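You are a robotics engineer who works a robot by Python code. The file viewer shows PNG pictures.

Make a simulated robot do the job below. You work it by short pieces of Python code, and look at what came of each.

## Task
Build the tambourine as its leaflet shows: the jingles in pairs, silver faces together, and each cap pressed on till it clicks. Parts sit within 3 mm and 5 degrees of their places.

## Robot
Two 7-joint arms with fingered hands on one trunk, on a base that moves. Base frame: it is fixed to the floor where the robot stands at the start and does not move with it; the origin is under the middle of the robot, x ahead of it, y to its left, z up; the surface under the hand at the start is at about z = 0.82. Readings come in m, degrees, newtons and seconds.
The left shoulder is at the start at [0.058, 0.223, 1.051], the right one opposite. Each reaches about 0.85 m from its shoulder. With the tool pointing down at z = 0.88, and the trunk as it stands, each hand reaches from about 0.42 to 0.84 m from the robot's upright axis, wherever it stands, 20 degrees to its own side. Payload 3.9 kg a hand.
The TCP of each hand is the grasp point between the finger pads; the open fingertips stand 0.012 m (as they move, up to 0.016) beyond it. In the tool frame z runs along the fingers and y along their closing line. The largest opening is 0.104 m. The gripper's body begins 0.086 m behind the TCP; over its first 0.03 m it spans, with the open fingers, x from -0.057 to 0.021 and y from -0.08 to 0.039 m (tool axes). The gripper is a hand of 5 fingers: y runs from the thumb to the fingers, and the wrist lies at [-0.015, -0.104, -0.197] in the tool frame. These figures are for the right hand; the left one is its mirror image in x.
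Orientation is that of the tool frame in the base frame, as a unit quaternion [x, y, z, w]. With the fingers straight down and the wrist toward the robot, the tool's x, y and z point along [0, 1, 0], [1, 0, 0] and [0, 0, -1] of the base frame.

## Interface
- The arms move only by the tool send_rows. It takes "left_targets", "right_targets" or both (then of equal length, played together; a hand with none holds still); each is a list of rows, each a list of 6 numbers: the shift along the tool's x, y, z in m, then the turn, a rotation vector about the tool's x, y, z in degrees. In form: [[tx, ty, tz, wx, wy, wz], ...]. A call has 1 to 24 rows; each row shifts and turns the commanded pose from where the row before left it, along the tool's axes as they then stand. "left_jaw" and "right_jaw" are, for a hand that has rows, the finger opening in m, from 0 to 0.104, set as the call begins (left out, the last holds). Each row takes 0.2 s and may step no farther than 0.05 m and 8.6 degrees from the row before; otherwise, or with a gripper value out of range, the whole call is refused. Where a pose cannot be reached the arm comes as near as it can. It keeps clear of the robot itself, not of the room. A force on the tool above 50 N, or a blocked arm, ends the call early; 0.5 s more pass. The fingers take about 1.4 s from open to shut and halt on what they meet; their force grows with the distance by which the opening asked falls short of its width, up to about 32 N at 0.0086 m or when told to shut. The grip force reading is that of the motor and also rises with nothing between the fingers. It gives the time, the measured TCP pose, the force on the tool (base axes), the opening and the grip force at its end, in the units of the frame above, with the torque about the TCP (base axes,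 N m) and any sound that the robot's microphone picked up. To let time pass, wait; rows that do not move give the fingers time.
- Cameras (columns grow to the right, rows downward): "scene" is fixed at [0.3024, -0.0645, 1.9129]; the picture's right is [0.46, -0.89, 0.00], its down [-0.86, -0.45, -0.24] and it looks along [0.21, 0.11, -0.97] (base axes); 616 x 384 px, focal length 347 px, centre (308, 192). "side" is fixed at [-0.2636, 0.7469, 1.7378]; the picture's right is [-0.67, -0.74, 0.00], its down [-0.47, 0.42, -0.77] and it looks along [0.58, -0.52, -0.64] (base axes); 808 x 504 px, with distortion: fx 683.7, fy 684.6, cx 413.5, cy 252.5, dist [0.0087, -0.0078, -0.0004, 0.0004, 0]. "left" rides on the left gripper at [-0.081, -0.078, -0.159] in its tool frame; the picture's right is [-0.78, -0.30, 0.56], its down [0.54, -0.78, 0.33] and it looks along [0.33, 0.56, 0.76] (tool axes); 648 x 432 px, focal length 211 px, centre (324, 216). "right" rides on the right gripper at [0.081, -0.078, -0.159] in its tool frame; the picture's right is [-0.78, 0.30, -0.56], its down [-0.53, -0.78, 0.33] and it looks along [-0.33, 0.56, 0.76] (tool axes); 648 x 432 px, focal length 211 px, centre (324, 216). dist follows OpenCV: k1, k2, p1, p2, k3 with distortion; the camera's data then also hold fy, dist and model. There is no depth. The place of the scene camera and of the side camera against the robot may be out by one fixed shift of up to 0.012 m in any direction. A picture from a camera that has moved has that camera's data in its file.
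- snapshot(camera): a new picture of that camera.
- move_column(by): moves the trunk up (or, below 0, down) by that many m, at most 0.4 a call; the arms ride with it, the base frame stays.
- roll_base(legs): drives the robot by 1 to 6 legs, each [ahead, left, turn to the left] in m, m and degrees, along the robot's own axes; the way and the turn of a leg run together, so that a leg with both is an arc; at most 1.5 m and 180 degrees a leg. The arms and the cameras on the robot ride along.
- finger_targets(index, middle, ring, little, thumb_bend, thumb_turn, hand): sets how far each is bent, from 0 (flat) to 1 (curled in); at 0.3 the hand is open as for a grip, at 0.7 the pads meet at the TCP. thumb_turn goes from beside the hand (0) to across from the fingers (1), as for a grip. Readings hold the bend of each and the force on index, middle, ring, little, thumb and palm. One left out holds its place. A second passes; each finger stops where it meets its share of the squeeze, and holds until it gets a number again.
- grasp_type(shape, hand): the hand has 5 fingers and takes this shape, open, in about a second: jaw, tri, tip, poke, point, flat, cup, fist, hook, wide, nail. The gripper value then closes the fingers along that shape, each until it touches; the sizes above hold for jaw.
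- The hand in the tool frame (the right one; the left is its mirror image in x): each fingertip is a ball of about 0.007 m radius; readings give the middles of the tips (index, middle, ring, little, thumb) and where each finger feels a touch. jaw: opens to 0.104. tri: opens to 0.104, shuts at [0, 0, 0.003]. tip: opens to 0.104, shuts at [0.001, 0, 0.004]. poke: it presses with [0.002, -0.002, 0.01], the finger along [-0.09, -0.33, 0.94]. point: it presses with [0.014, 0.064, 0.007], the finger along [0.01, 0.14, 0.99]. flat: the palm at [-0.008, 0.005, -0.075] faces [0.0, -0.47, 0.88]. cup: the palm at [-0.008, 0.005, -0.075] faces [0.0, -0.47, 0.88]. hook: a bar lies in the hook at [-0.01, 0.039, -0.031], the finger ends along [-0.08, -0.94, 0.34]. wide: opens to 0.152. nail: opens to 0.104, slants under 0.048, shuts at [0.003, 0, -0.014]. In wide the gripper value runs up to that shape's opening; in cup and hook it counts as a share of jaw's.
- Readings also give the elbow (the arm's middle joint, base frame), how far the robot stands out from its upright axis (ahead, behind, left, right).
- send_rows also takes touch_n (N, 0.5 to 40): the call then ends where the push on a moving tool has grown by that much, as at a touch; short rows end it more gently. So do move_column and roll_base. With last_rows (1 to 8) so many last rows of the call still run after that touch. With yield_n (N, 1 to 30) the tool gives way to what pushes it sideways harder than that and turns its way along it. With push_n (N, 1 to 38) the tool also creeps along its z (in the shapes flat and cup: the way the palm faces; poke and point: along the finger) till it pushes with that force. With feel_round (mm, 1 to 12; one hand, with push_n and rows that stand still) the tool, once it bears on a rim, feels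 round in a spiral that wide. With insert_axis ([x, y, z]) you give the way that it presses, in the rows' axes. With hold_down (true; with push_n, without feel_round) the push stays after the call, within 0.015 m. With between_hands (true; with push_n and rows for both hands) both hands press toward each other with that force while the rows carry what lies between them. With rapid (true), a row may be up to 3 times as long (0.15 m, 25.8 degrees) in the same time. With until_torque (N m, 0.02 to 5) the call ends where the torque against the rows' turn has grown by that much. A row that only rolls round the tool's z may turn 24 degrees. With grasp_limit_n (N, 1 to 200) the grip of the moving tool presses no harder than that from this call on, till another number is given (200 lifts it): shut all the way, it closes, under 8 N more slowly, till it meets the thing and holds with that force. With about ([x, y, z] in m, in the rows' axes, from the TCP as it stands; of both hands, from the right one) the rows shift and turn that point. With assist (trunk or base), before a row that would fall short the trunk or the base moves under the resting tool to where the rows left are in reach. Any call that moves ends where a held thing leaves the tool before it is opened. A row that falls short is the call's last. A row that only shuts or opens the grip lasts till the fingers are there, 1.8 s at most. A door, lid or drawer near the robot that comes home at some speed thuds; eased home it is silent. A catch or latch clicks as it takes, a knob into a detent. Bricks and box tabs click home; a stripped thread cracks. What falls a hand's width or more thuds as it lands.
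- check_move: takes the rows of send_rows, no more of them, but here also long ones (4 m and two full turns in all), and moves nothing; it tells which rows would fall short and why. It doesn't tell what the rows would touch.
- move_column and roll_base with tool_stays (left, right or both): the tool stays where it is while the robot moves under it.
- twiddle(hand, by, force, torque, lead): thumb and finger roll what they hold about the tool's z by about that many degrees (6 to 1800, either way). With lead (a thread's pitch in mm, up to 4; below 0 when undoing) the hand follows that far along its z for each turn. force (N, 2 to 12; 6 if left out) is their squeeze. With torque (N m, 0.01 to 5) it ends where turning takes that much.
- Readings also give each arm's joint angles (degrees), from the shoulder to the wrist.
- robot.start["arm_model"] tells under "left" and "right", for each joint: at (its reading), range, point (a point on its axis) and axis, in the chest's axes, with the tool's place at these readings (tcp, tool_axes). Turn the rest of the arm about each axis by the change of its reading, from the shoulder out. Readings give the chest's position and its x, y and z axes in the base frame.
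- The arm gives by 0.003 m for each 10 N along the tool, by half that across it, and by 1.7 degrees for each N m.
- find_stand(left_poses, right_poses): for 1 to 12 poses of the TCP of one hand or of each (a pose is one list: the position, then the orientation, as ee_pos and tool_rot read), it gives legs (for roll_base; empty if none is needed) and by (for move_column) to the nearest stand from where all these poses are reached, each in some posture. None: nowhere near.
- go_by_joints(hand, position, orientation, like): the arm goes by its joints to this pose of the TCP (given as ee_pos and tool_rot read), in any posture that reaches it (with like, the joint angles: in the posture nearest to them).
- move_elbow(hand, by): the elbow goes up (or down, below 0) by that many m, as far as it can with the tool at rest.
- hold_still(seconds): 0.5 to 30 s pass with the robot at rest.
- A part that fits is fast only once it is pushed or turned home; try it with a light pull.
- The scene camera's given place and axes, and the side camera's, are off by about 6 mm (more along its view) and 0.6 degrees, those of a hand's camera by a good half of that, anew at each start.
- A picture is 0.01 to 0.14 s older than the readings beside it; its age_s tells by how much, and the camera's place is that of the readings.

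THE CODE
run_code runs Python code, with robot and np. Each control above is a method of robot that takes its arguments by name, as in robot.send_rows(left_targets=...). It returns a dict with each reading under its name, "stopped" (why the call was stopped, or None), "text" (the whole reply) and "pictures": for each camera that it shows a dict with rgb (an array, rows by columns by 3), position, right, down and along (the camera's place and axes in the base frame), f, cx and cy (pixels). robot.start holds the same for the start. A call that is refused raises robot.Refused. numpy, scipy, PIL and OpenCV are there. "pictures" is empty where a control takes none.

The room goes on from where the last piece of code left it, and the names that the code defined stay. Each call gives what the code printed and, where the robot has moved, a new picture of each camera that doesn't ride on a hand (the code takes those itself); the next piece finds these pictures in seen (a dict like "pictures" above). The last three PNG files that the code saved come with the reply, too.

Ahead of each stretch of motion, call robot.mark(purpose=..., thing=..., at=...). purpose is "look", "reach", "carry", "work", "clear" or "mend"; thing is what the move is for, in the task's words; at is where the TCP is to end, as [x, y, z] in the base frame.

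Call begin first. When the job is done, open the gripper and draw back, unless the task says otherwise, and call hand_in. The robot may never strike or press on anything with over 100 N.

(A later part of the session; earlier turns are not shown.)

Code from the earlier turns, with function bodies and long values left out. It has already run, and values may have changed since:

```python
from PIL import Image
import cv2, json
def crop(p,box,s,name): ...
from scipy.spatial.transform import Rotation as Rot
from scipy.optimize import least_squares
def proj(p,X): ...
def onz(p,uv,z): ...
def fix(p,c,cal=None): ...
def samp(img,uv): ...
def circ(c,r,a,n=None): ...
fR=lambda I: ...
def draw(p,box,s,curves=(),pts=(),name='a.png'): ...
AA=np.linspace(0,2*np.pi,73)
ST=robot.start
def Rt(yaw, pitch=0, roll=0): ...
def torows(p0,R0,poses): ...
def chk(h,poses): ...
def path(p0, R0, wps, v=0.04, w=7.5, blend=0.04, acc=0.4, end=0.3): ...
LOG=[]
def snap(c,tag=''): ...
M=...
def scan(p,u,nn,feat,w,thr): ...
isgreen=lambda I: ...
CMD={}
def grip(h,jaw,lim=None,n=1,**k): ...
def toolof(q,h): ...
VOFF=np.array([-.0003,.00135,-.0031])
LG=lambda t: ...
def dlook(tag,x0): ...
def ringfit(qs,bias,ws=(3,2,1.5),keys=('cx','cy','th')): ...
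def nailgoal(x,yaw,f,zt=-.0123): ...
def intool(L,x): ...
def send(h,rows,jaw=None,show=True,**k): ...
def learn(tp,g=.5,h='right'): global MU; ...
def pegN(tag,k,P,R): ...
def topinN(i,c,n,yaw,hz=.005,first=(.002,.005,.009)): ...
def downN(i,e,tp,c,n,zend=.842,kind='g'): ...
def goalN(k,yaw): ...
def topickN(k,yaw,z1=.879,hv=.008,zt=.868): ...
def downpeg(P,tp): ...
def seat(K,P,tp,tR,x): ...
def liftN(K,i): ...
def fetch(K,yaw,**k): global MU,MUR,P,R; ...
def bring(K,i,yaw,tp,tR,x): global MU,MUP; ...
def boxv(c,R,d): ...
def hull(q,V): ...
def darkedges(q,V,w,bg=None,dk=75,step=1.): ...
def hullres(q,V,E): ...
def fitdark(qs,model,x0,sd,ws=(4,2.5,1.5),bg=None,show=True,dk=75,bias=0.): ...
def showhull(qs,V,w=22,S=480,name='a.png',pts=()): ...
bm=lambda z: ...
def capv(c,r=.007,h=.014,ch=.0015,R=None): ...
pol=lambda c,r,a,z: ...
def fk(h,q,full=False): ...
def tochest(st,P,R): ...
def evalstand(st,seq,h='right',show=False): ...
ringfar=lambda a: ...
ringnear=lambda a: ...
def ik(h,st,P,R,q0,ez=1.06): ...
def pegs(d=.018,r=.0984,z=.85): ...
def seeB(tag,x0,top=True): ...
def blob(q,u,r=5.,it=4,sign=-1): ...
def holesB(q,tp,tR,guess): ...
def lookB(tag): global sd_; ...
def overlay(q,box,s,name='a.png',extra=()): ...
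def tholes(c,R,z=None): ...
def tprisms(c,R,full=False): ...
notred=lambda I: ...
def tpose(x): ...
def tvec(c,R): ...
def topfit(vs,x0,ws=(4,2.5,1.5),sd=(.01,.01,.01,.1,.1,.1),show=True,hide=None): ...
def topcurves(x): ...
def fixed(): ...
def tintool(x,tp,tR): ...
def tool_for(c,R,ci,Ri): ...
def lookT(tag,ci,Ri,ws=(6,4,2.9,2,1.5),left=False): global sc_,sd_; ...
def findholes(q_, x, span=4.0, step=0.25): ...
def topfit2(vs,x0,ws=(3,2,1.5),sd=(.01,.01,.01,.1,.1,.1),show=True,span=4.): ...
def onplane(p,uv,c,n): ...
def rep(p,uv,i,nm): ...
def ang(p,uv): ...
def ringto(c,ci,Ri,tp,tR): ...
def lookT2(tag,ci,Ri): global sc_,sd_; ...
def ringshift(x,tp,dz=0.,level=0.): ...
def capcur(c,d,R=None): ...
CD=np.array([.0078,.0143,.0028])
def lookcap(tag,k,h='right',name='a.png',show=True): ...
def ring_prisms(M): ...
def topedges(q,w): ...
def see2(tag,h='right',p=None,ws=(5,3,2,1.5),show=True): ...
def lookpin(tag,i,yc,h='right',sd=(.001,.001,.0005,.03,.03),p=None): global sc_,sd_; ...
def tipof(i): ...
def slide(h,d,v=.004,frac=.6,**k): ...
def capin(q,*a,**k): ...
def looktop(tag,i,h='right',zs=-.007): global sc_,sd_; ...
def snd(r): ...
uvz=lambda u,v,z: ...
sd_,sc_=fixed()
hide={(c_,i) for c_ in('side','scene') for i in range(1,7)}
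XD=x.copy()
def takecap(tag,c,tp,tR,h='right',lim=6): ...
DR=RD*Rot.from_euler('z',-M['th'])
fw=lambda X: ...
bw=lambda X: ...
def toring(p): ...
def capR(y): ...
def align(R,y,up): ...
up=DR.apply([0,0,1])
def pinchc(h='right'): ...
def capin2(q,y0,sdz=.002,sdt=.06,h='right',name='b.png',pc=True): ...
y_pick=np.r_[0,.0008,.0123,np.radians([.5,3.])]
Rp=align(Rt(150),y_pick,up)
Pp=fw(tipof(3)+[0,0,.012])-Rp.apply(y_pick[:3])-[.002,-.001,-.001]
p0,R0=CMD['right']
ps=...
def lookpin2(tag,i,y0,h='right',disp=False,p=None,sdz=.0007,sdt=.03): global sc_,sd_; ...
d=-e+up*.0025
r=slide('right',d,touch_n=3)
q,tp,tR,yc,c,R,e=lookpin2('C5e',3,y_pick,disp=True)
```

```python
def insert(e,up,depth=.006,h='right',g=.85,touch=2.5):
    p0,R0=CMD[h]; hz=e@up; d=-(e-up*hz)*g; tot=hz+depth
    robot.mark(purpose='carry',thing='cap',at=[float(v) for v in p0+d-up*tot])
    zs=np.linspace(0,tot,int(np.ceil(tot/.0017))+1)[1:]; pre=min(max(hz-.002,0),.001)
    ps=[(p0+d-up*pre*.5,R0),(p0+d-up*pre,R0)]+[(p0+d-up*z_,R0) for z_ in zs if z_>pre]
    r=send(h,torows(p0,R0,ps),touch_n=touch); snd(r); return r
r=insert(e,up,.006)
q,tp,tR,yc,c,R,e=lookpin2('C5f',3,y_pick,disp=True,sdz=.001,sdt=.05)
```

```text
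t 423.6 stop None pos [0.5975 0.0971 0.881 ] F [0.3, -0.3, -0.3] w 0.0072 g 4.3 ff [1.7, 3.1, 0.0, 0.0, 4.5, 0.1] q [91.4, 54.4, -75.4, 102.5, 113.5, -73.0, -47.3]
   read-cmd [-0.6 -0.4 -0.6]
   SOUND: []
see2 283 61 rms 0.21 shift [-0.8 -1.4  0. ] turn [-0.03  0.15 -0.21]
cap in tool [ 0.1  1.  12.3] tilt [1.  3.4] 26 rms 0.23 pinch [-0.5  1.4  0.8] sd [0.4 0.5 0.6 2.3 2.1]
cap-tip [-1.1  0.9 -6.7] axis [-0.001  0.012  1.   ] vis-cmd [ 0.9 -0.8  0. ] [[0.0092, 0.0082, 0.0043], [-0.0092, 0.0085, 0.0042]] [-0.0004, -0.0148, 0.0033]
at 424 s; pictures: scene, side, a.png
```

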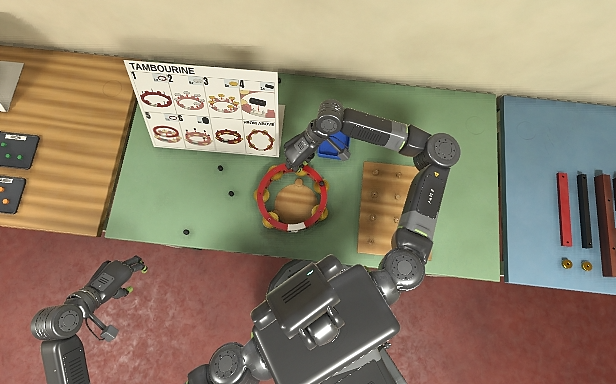

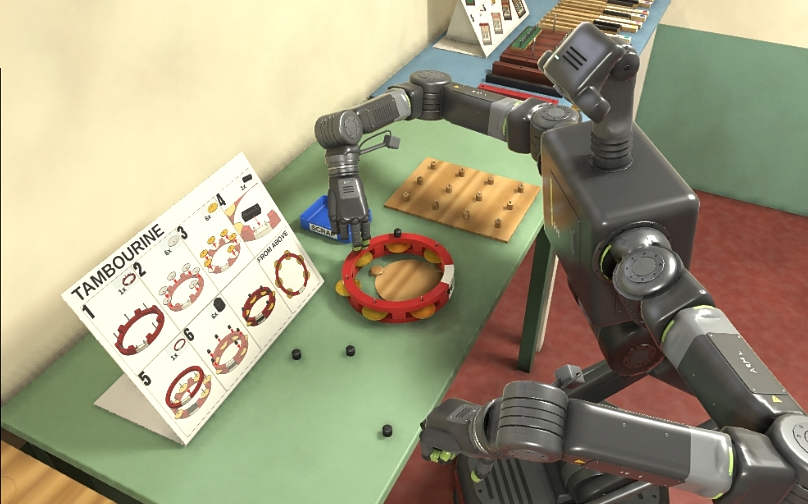

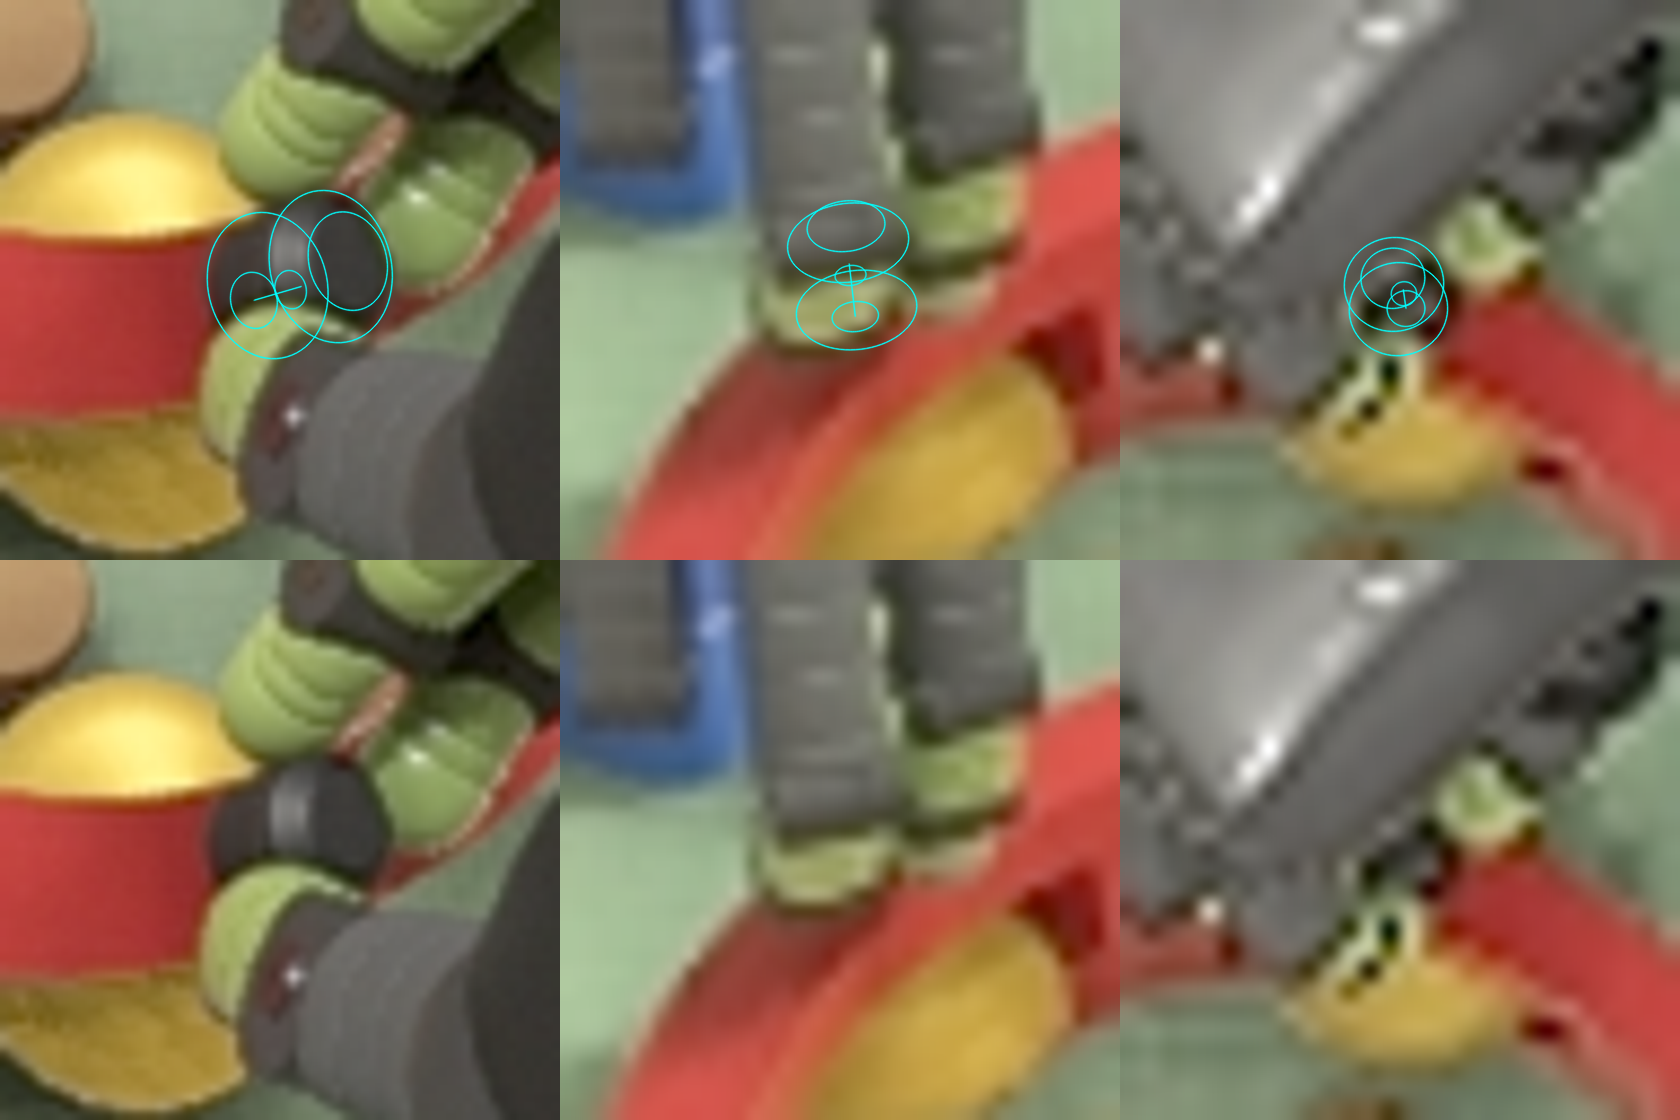

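```python
p0,R0=CMD['right']; robot.mark(purpose='clear',thing='cap',at=[float(v) for v in p0+[0,0,.024]])
r=grip('right',.03)
Rm=align(Rt(167),np.zeros(5),up); c2=fw(tipof(2)-[0,0,.008]); Pm=c2-Rm.apply([-.0003,.003,.012])-[.001,-.001,0]
ps=path(p0,R0,[(p0+[0,0,.028],R0),(Pm+[0,0,.027],Rm),(Pm,Rm)],v=.025,w=6,blend=.012,acc=.35,end=.22); print(len(ps),chk('right',ps)[:30])
robot.mark(purpose='mend',thing='tambourine',at=[float(v) for v in Pm])
r=send('right',torows(p0,R0,ps)); snd(r)
def looktop2(tag,i,h='right',zs=-.007,disp=False):
    global sd_,sc_
    f_=toring if disp else (lambda z:z); p=snap(h,tag); q,tp,tR=see2(tag,h,f_(p)); sd_,sc_=fixed(); z=dict(q); z['rgb']=np.repeat(q['rgb'].max(2)[...,None],3,2); X=tipof(i)
    y=fitdark([z],lambda y:capv(X+y,*CD),[0,0,zs],[.0003,.0003,.005],ws=(4,2.5,1.5),dk=70,show=False); c=X+y; ct=tR.inv().apply(c-tp)
    print('cap-tip',np.round(y*1000,1),'gap',round((c[2]-M['uz']-.0113)*1000,1),'cap in tool',np.round(ct*1000,1),ST[h+'_fingertips'][:2],ST[h+'_fingertips'][4])
    cu=capcur(c,CD); ims=[]
    for z,w in((q,32),(f_(sd_),18),(f_(sc_),14)):
        u=proj(z,c+[0,0,.007])[0].astype(int); z=dict(z); z['rgb']=(255*(z['rgb']/255.)**.75).astype(np.uint8); bx=(u[0]-w,u[1]-w,u[0]+w,u[1]+w)
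        ims.append(np.vstack([cv2.resize(draw(z,bx,500/2/w,k_,name=None),(500,500)) for k_ in(cu,[])]))
    Image.fromarray(np.hstack(ims)).save('a.png'); return q,tp,tR,c,ct
q,tp,tR,c,ct=looktop2('M1',2,zs=-.008,disp=True); crop(sd_,(325,205,480,335),8,'b.png')
```

```text
t 425.4 stop None pos [0.5977 0.0973 0.8811] F [1.2, 1.1, -0.4] w 0.0288 g 0.1 ff [0.0, 0.0, 0.0, 0.0, 0.0, 0.0] q [91.4, 54.4, -75.4, 102.4, 113.6, -73.1, -47.4]
   read-cmd [-0.4 -0.2 -0.5]
   tips [0.0078, 0.0222, 0.0035] [-0.0084, 0.0221, 0.0039] [-0.0008, -0.0229, 0.0031] []
9 every row is in reach
right fi
t 427.8 stop None pos [0.5786 0.011  0.8847] F [0.8, 0.0, -0.2] w 0.0288 g 0.1 ff [0.0, 0.0, 0.0, 0.0, 0.1, 0.0] q [90.2, 62.1, -74.5, 112.0, 122.0, -81.7, -59.5]
   read-cmd [-0.2 -2.4  0.8]
   SOUND: []
see2 157 43 rms 0.22 shift [-1.4 -0.9  0.3] turn [ 0.08  0.16 -0.2 ]
cap-tip [-0.4 -0.  -9.2] gap -0.2 cap in tool [-0.2  3.5 13.2] [[0.0078, 0.0222, 0.0035], [-0.0084, 0.0221, 0.0039]] [-0.0008, -0.0229, 0.0031]
at 428 s; pictures: scene, side, a.png, b.png
```

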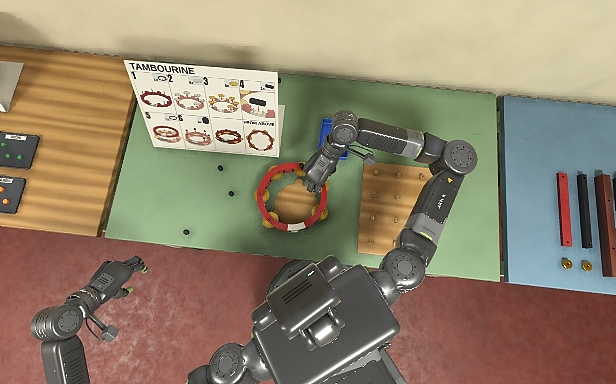

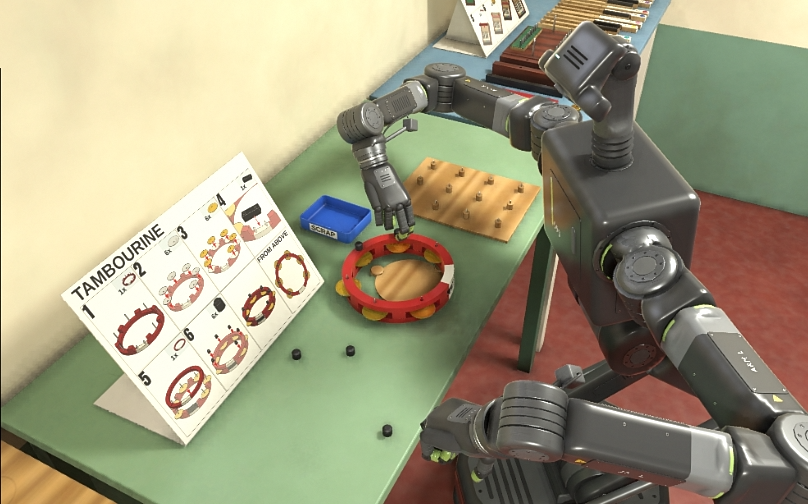

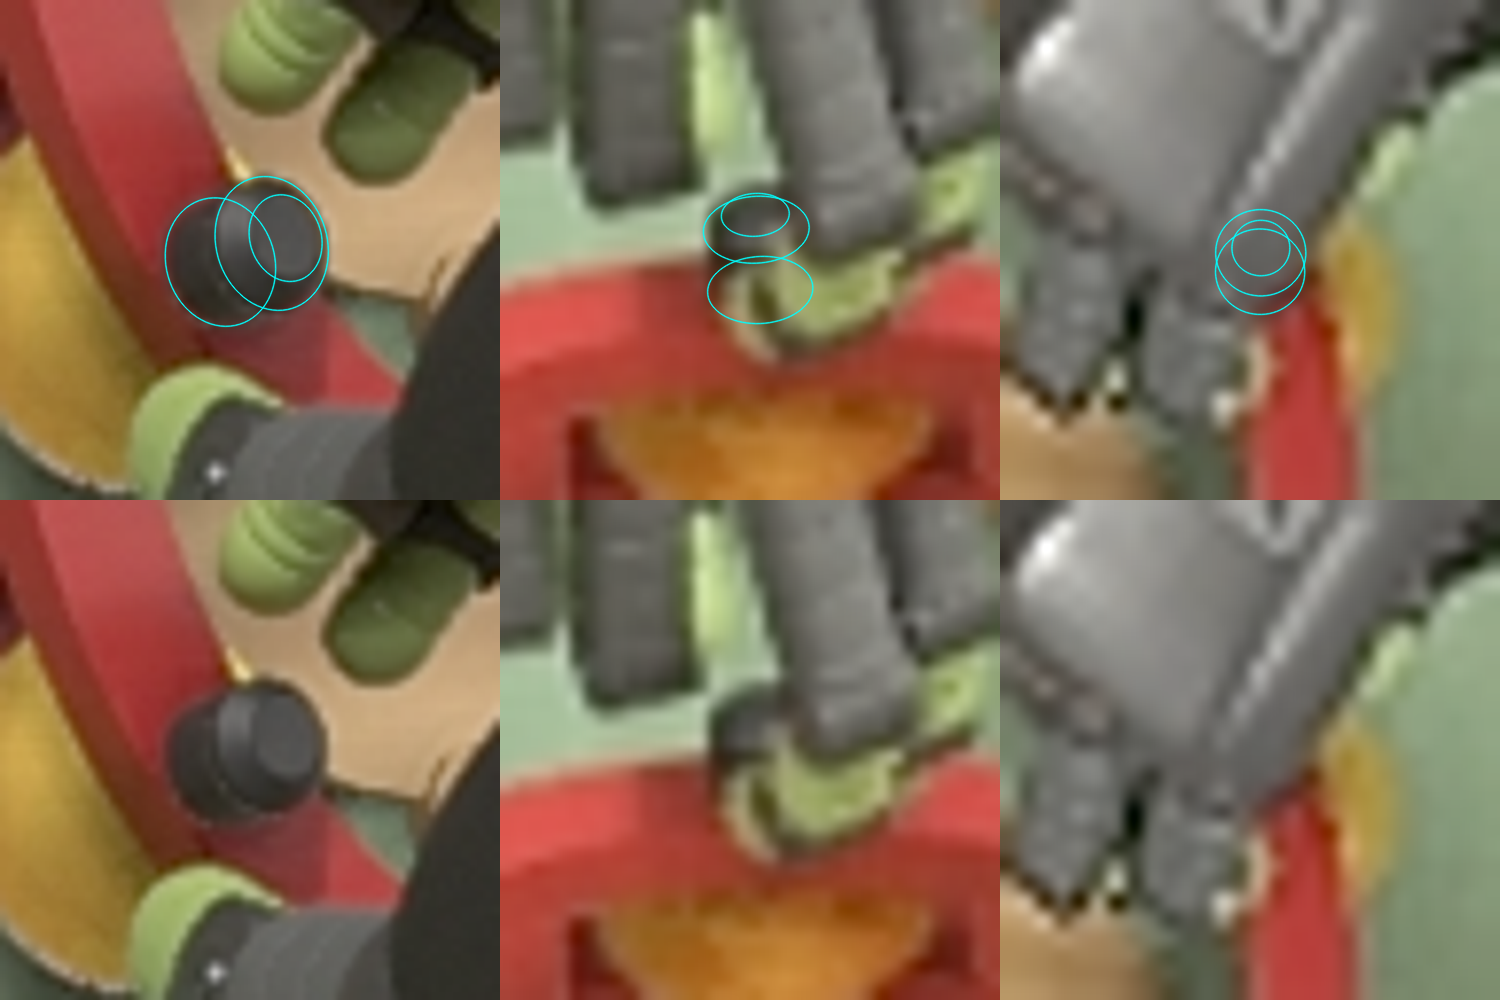

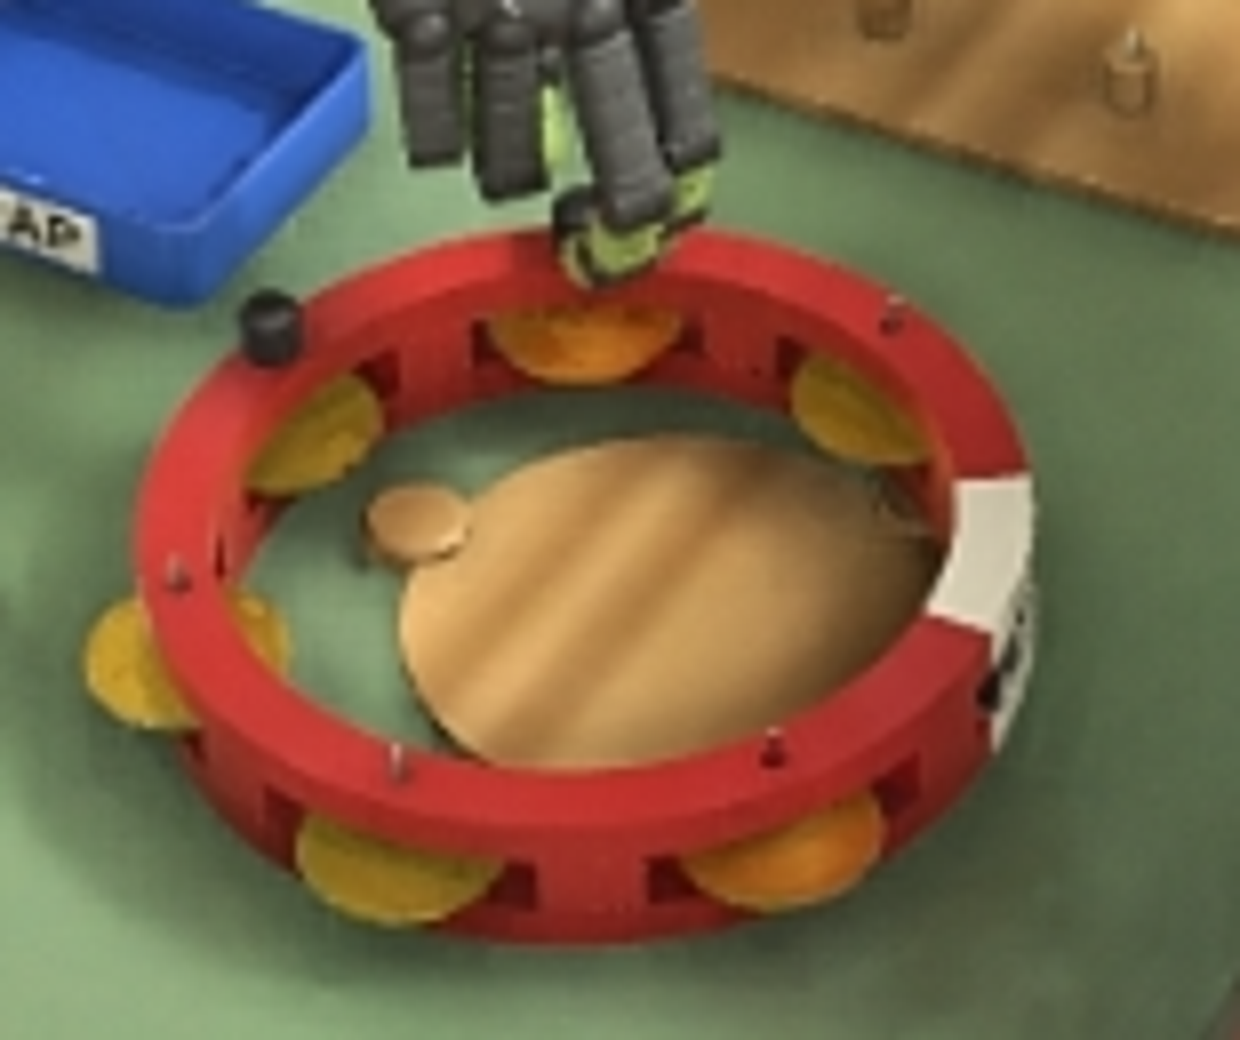

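```python
qh=[LG(t)['q'] for t in('t_b','T9','T12')]; yj=np.r_[M['cx'],M['cy'],.07,.828]; a=np.linspace(0,2*np.pi,120,endpoint=False)
for w in(8,4,2):
    Es=[]
    for z in qh+[sd_,sc_]:
        X=circ([yj[0],yj[1],yj[3]],yj[2],a); u=proj(z,X); n=proj(z,circ([yj[0],yj[1],yj[3]],yj[2]+.001,a))-u; t=np.roll(u,-1,0)-np.roll(u,1,0); t/=np.linalg.norm(t,axis=1)[:,None]; nn=np.c_[t[:,1],-t[:,0]]; nn*=np.sign((nn*n).sum(1))[:,None]
        ok,e_=scan(z,u,nn,fR,w if z['f']<300 else min(w,3),6); I=samp(z['rgb'],e_-2*nn); far=((X-z['position'])[:,:2]*(X-[yj[0],yj[1],0])[:,:2]).sum(1)>0
        ok&=isgreen(samp(z['rgb'],e_+2.2*nn))&(I[:,0]>I[:,1]*1.1)&(I[:,0]<I[:,1]*1.7)&(I[:,2]>I[:,1]*.45)&far; Es.append((z,a[ok],e_[ok],nn[ok]))
    s=least_squares(lambda y:np.concatenate([((proj(z,circ([y[0],y[1],y[3]],y[2],a_))-e_)*n_).sum(1) for z,a_,e_,n_ in Es if len(a_)]),yj,x_scale=.001,loss='soft_l1',f_scale=.3); yj=s.x
print(yj,[len(e_[1]) for e_ in Es],np.std(s.fun),'ring was',M['cx'],M['cy'])
for nm,z,u in(('A',qh[0],np.array([1141,410])/4+[0,190]),('C',qh[0],np.array([520,693])/4+[0,190]),('A',sd_,np.array([418,521])/8+[325,205]),('B',sd_,np.array([1003,628])/10+[340,205])):
    X=onz(z,u,.8335); print(nm,np.round(X,4),round(np.hypot(*(X[:2]-yj[:2]))*1000,1),round(np.degrees(np.arctan2(*(X[:2]-yj[:2])[::-1])),1))
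```

```text
[0.4895 0.0572 0.0701 0.8275] [35, 50, 43, 21, 38] 0.1916442263559149 ring was 0.4903805308925424 0.0584830004156035
A [0.5571 0.0851 0.8335] 73.1 22.4
C [0.4335 0.1059 0.8335] 74.2 139.0
A [0.5563 0.0862 0.8335] 72.7 23.4
B [ 0.4758 -0.0131  0.8335] 71.7 -101.1
at 428 s; pictures: none, as the robot has not moved
```

```python
JC=np.array([.4894,.0568]); p0,R0=CMD['right']
r=send('right',[[0,0,.0025,0,0,0]],.022)
r=grip('right',0.,8)
q,tp,tR,c,ct=looktop2('M2',2,zs=-.0085,disp=True); cw=fw(c); print(cw)
a2=M['th']+2*2*np.pi/7; cT=np.r_[JC+.1*np.array([np.cos(a2),np.sin(a2)]),.8645]
p0,R0=CMD['right']; Rz=Rot.from_euler('z',M['th']-XD[5]); R1=Rz*R0; off=R0.apply(ct)
lift=.006; P0=p0+[0,0,lift]; P1=p0+off+(cT-cw)*[1,1,0]+[0,0,lift]-Rz.apply(off)
tilt=.013/.209; P1[:2]-=np.array([np.cos(a2),np.sin(a2)])*.04*tilt*0
ps=path(p0,R0,[(P0,R0),(P1,R1)],v=.006,w=2.5,blend=.004,acc=.4,end=.3); print(len(ps),P1-p0,chk('right',ps)[:25])
```

```text
t 428.4 stop None pos [0.5777 0.0119 0.8819] F [0.3, 0.6, 1.1] w 0.0243 g 0.0 ff [0.0, 0.1, 0.1, 0.0, 0.0, 0.1] q [89.9, 62.0, -74.6, 111.9, 121.7, -81.5, -59.7]
   read-cmd [-1.  -1.4  0.5]
t 430.0 stop None pos [0.5779 0.0117 0.8822] F [0.2, -0.2, 0.1] w 0.0108 g 5.6 ff [2.4, 2.4, 0.0, 0.0, 4.4, 0.0] q [89.9, 62.0, -74.6, 111.9, 121.8, -81.5, -59.7]
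   read-cmd [-0.8 -1.6  0.8]
   tips [0.0095, 0.0116, 0.0047] [-0.0098, 0.0118, 0.004] [0.0003, -0.0122, 0.003] [('right_touch', [[0.0054, 0.0081, 0.0042], [-0.0065, 0.0073, 0.0042], None, None, [0.0001, -0.0059, 0.0034]])]
see2 142 38 rms 0.23 shift [-1.7  0.  -0.4] turn [-0.02  0.11 -0.22]
cap-tip [-0.6 -0.2 -8.8] gap 0.2 cap in tool [ 0.6  3.4 10.2] [[0.0095, 0.0116, 0.0047], [-0.0098, 0.0118, 0.004]] [0.0003, -0.0122, 0.003]
[0.5762 0.0124 0.8711]
11 [-0.0289 -0.038   0.006 ] every row is in reach
rig
at 430 s; pictures: scene, side, a.png
```

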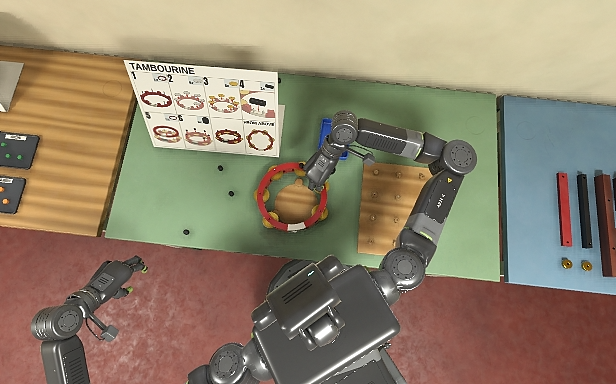

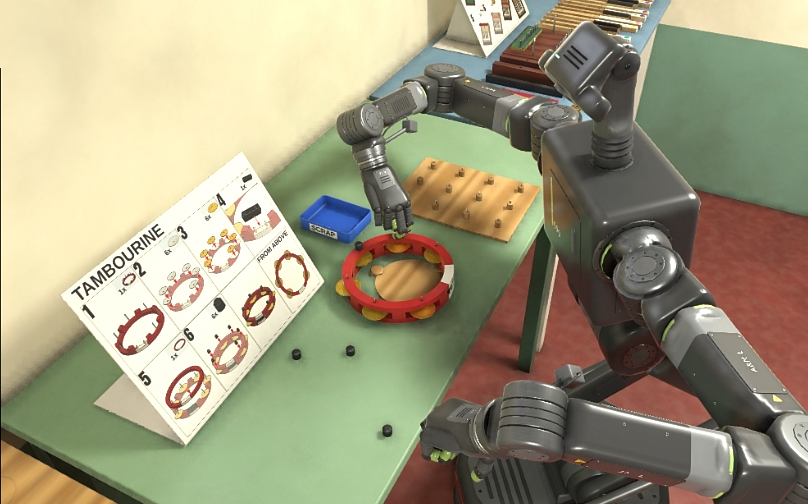

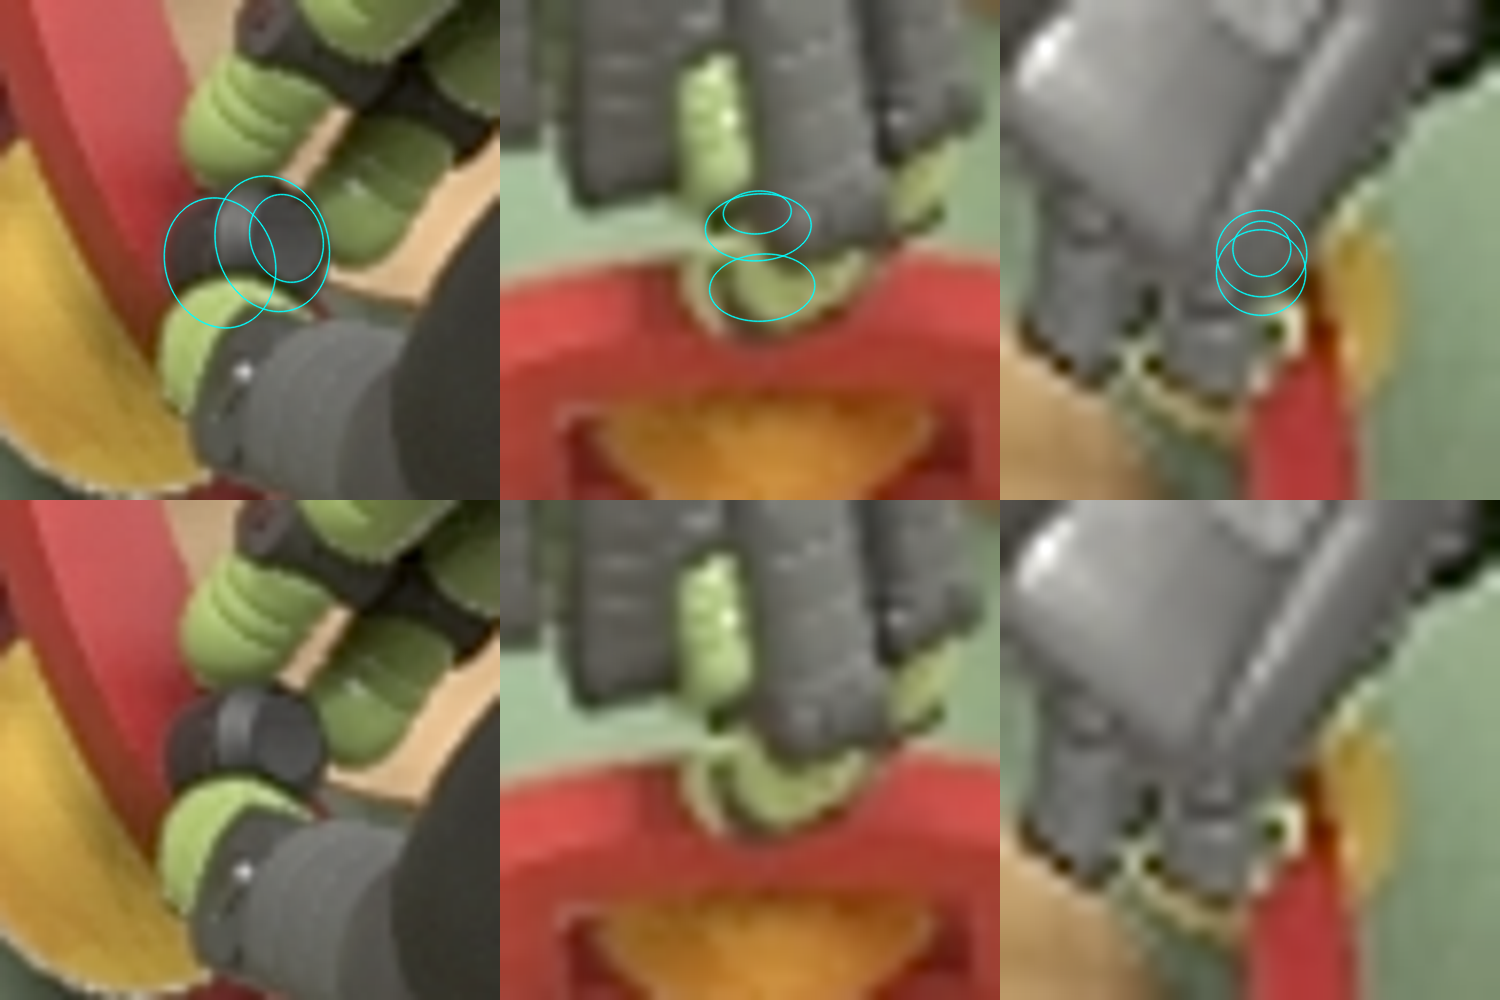

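```python
P1[:2]-=np.array([np.cos(a2),np.sin(a2)])*.0012
ps=path(p0,R0,[(P0,R0),(P1,R1)],v=.006,w=2.5,blend=.004,acc=.4,end=.3)
robot.mark(purpose='mend',thing='tambourine',at=[float(v) for v in P1])
r=send('right',torows(p0,R0,ps)+[[0.]*6]*2,touch_n=6); snd(r); print(r.get('right_mean force'),r['right_fingertips'])
sd_,sc_=fixed(); x=topfit([(sd_,'side'),(sc_,'scene')],np.r_[JC,.858,-.04,-.03,M['th']],ws=(3,3,3,3,2.9,2,1.5),sd=(.02,.02,.01,.1,.1,.0001),hide=hide)
cN,RN=tpose(x); print('base centre - jig',np.round((cN-RN.apply([0,0,.0283]))*1000-np.r_[489.5,57.2,824.4],1))
draw(sd_,(330,205,480,335),9,topcurves(x),name='a.png'); crop(sc_,(245,150,345,250),10,'b.png'); p=snap('right','M3'); crop(p,(200,80,500,380),4,'c.png')
```

```text
t 432.9 stop None pos [ 0.5474 -0.0251  0.8895] F [-2.9, 2.3, -3.1] w 0.0094 g 8.0 ff [3.5, 5.0, 0.1, 0.0, 4.5, 0.1] q [89.5, 71.4, -73.1, 126.5, 118.6, -72.0, -42.9]
   read-cmd [-1.7 -1.4  2.1]
   SOUND: []
[-1.28, 2.8, -2.92] [[0.0075, 0.0125, 0.0042], [-0.0095, 0.012, 0.0039], [-0.025, -0.0049, -0.0649], [-0.0366, -0.006, -0.0702], [0.0004, -0.0111, 0.0025]]
top [0.4881 0.0568 0.8592] tilt [-2.86 -1.59] yaw -157.46 [(108, []), (195, [])] rms 0.24 sd [0.2 0.1 0.3] [0.18 0.21 0.01]
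base centre - jig [-0.6 -1.9  6.5]
at 433 s; pictures: scene, side, a.png, b.png, c.png
```

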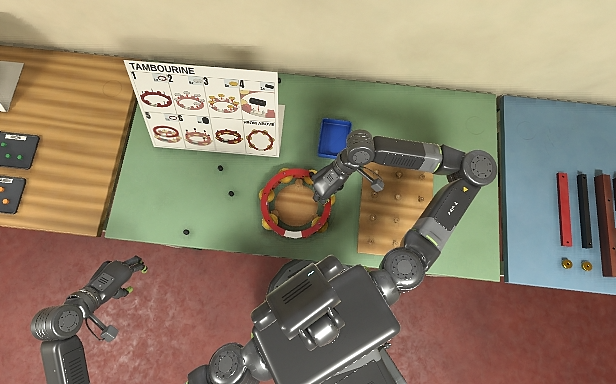

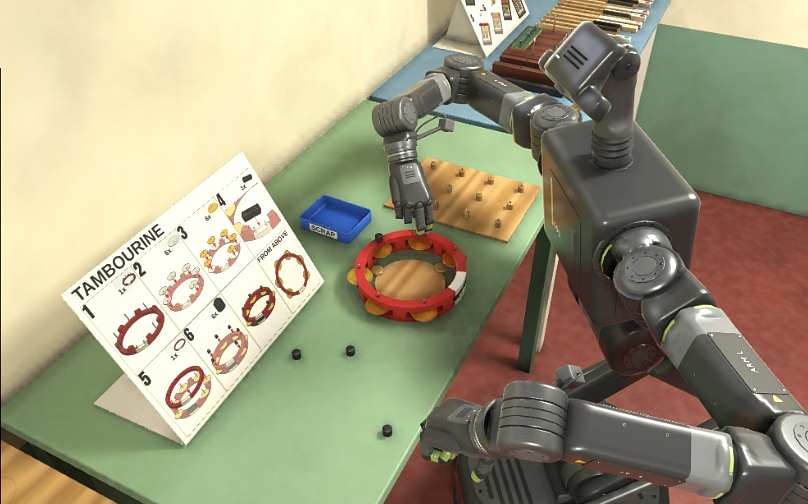

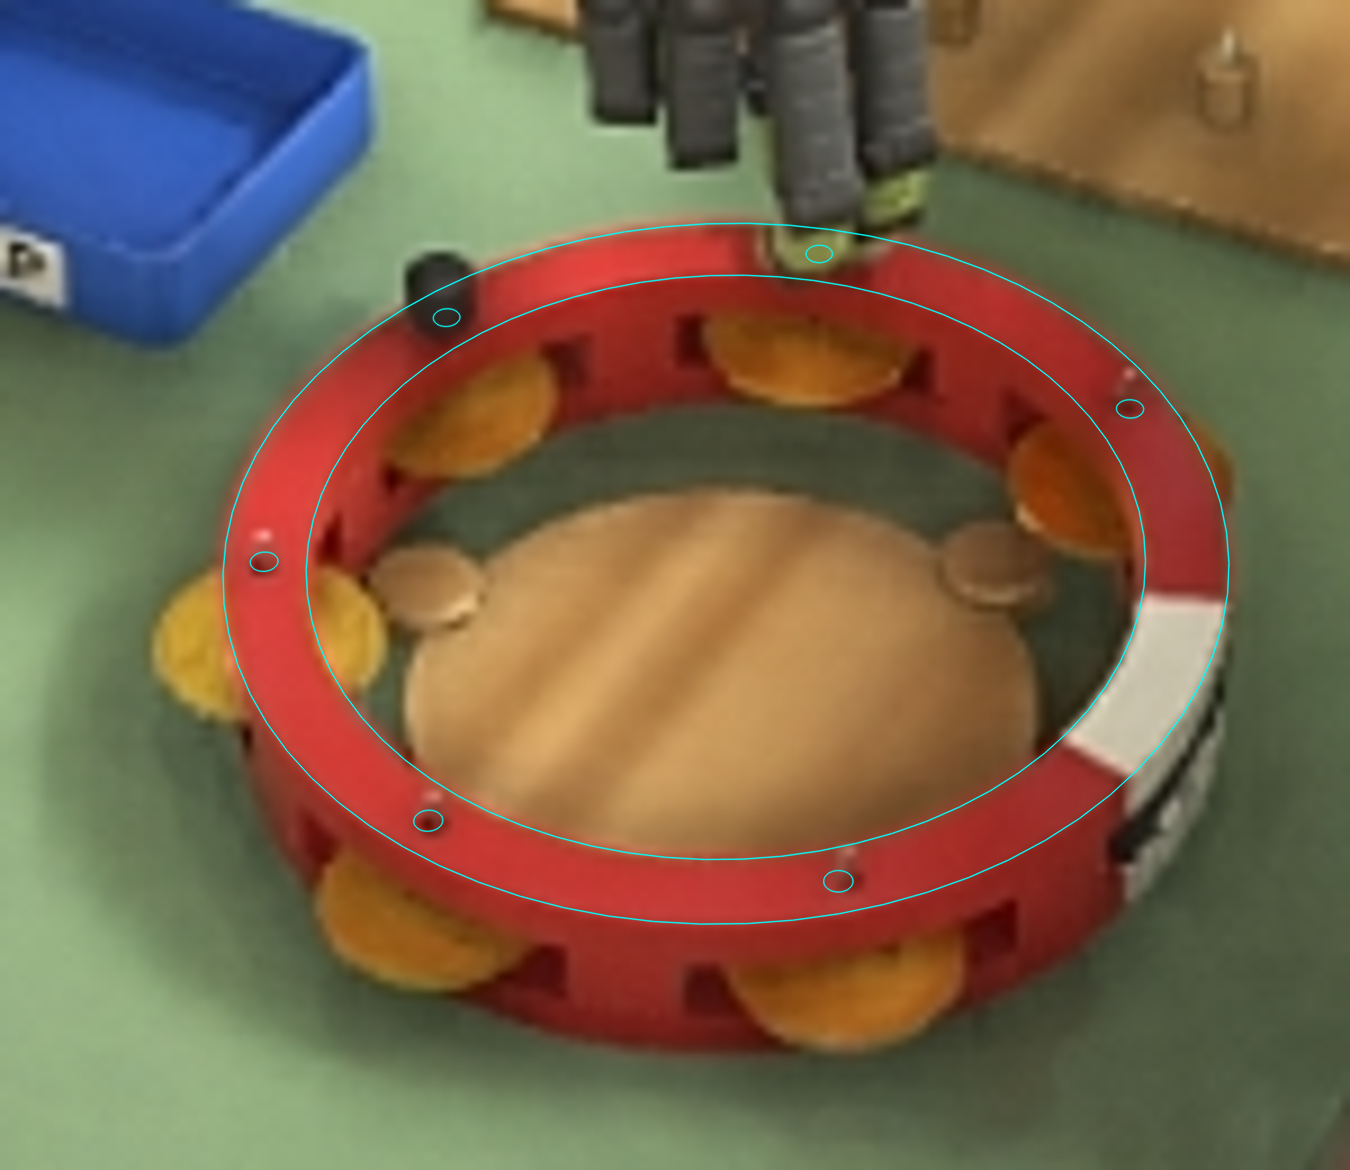

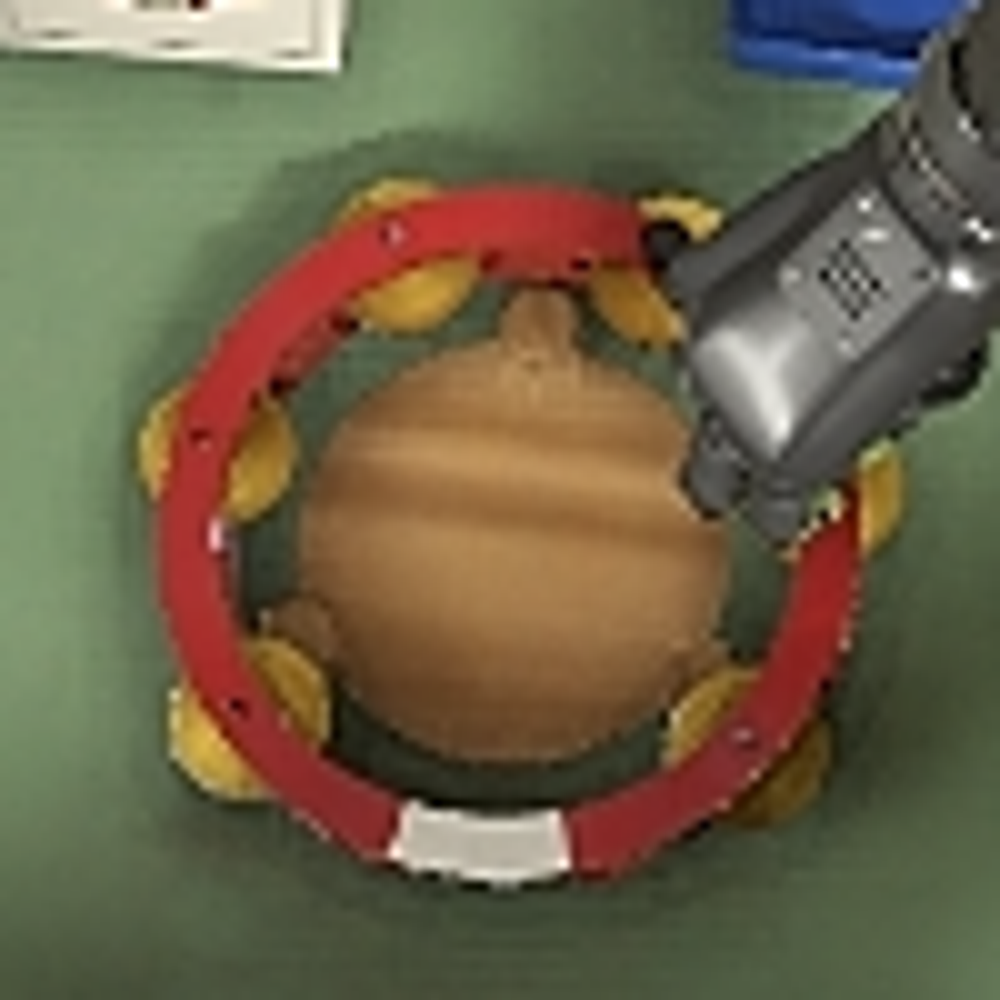

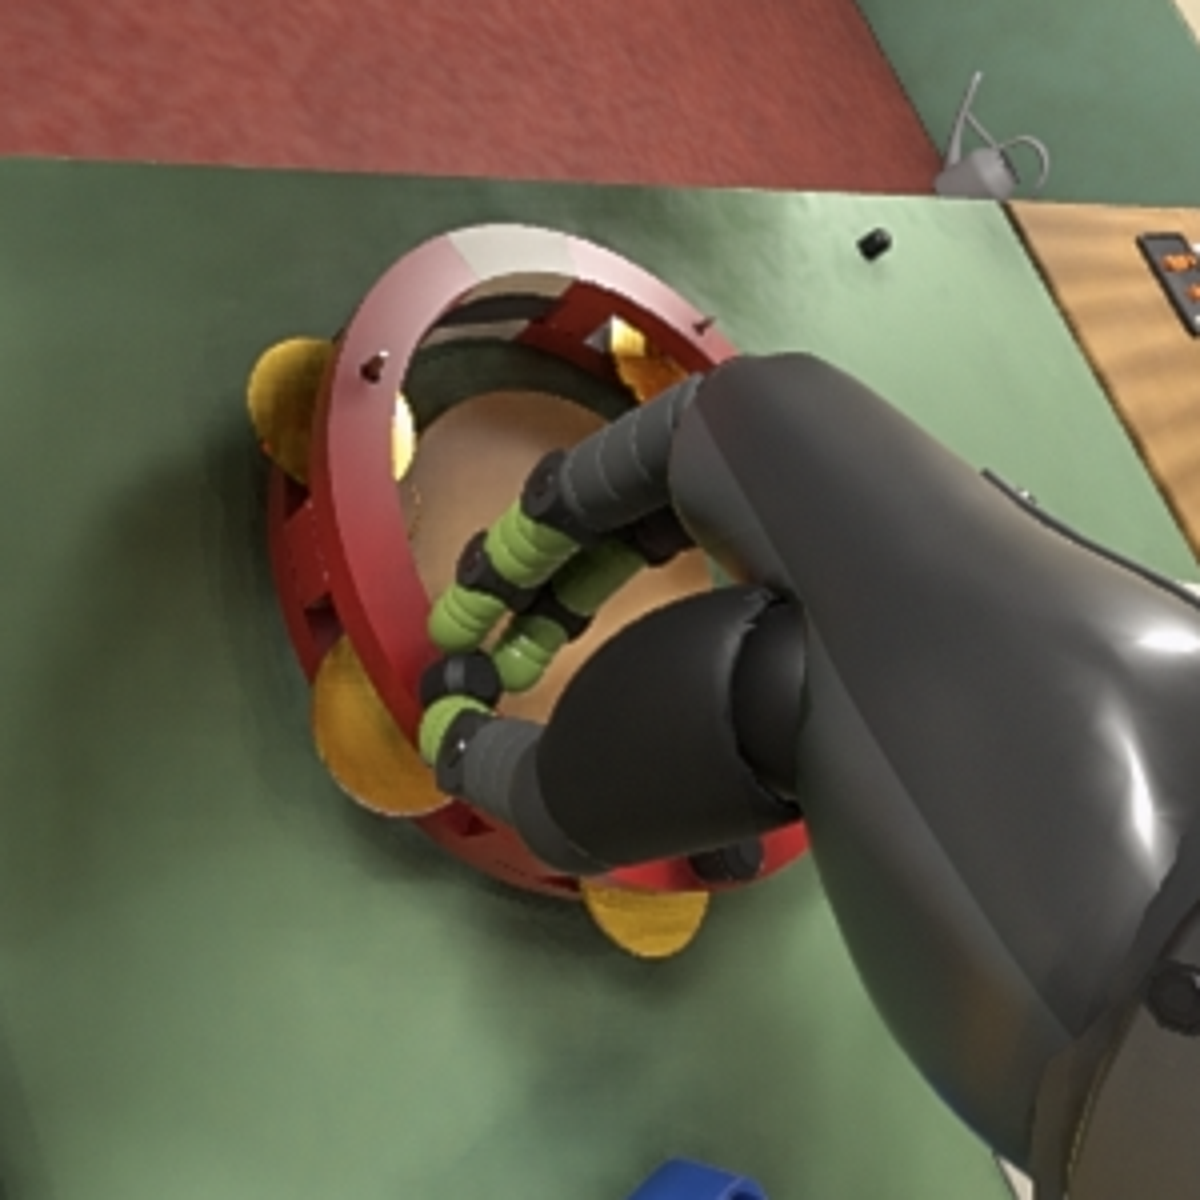

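```python
p0,R0=CMD['right']; P=p0+[.0006,.0006,-.0135]; robot.mark(purpose='mend',thing='tambourine',at=[float(v) for v in P])
ps=path(p0,R0,[(P,R0)],v=.0028,acc=.6,end=.3)
r=send('right',torows(p0,R0,ps)+[[0.]*6]*2,touch_n=7); snd(r); print(r.get('right_mean force'),r['right_fingertips'])
sd_,sc_=fixed(); x=topfit([(sd_,'side'),(sc_,'scene')],np.r_[JC,.853,0,0,M['th']],ws=(3,3,3,2.9,2,1.5),sd=(.02,.02,.01,.1,.1,.0001),hide=hide)
cN,RN=tpose(x); print('base centre - jig',np.round((cN-RN.apply([0,0,.0283]))*1000-np.r_[489.5,57.2,824.4],1))
draw(sd_,(330,205,480,335),9,topcurves(x),name='a.png'); draw(sc_,(245,150,345,250),10,topcurves(x),name='b.png');
```

```text
t 434.9 stop None pos [ 0.5499 -0.0247  0.8752] F [2.2, -0.2, -0.9] w 0.0098 g 7.8 ff [3.1, 4.0, 0.1, 0.0, 7.2, 0.1] q [87.8, 71.5, -73.9, 126.3, 117.1, -70.8, -44.2]
   read-cmd [ 0.2 -1.6  1.3]
   SOUND: []
[0.9, -0.72, -0.31] [[0.0084, 0.0114, 0.0045], [-0.0086, 0.0108, 0.004], [-0.025, -0.0049, -0.0649], [-0.0366, -0.006, -0.0702], [-0.0002, -0.0123, 0.0024]]
top [0.4896 0.0567 0.8526] tilt [ 0.15 -0.02] yaw -157.46 [(108, []), (237, [])] rms 0.23 sd [0.2 0.1 0.2] [0.17 0.17 0.01]
base centre - jig [ 0.1 -0.4 -0.1]
at 435 s; pictures: scene, side, a.png, b.png
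```

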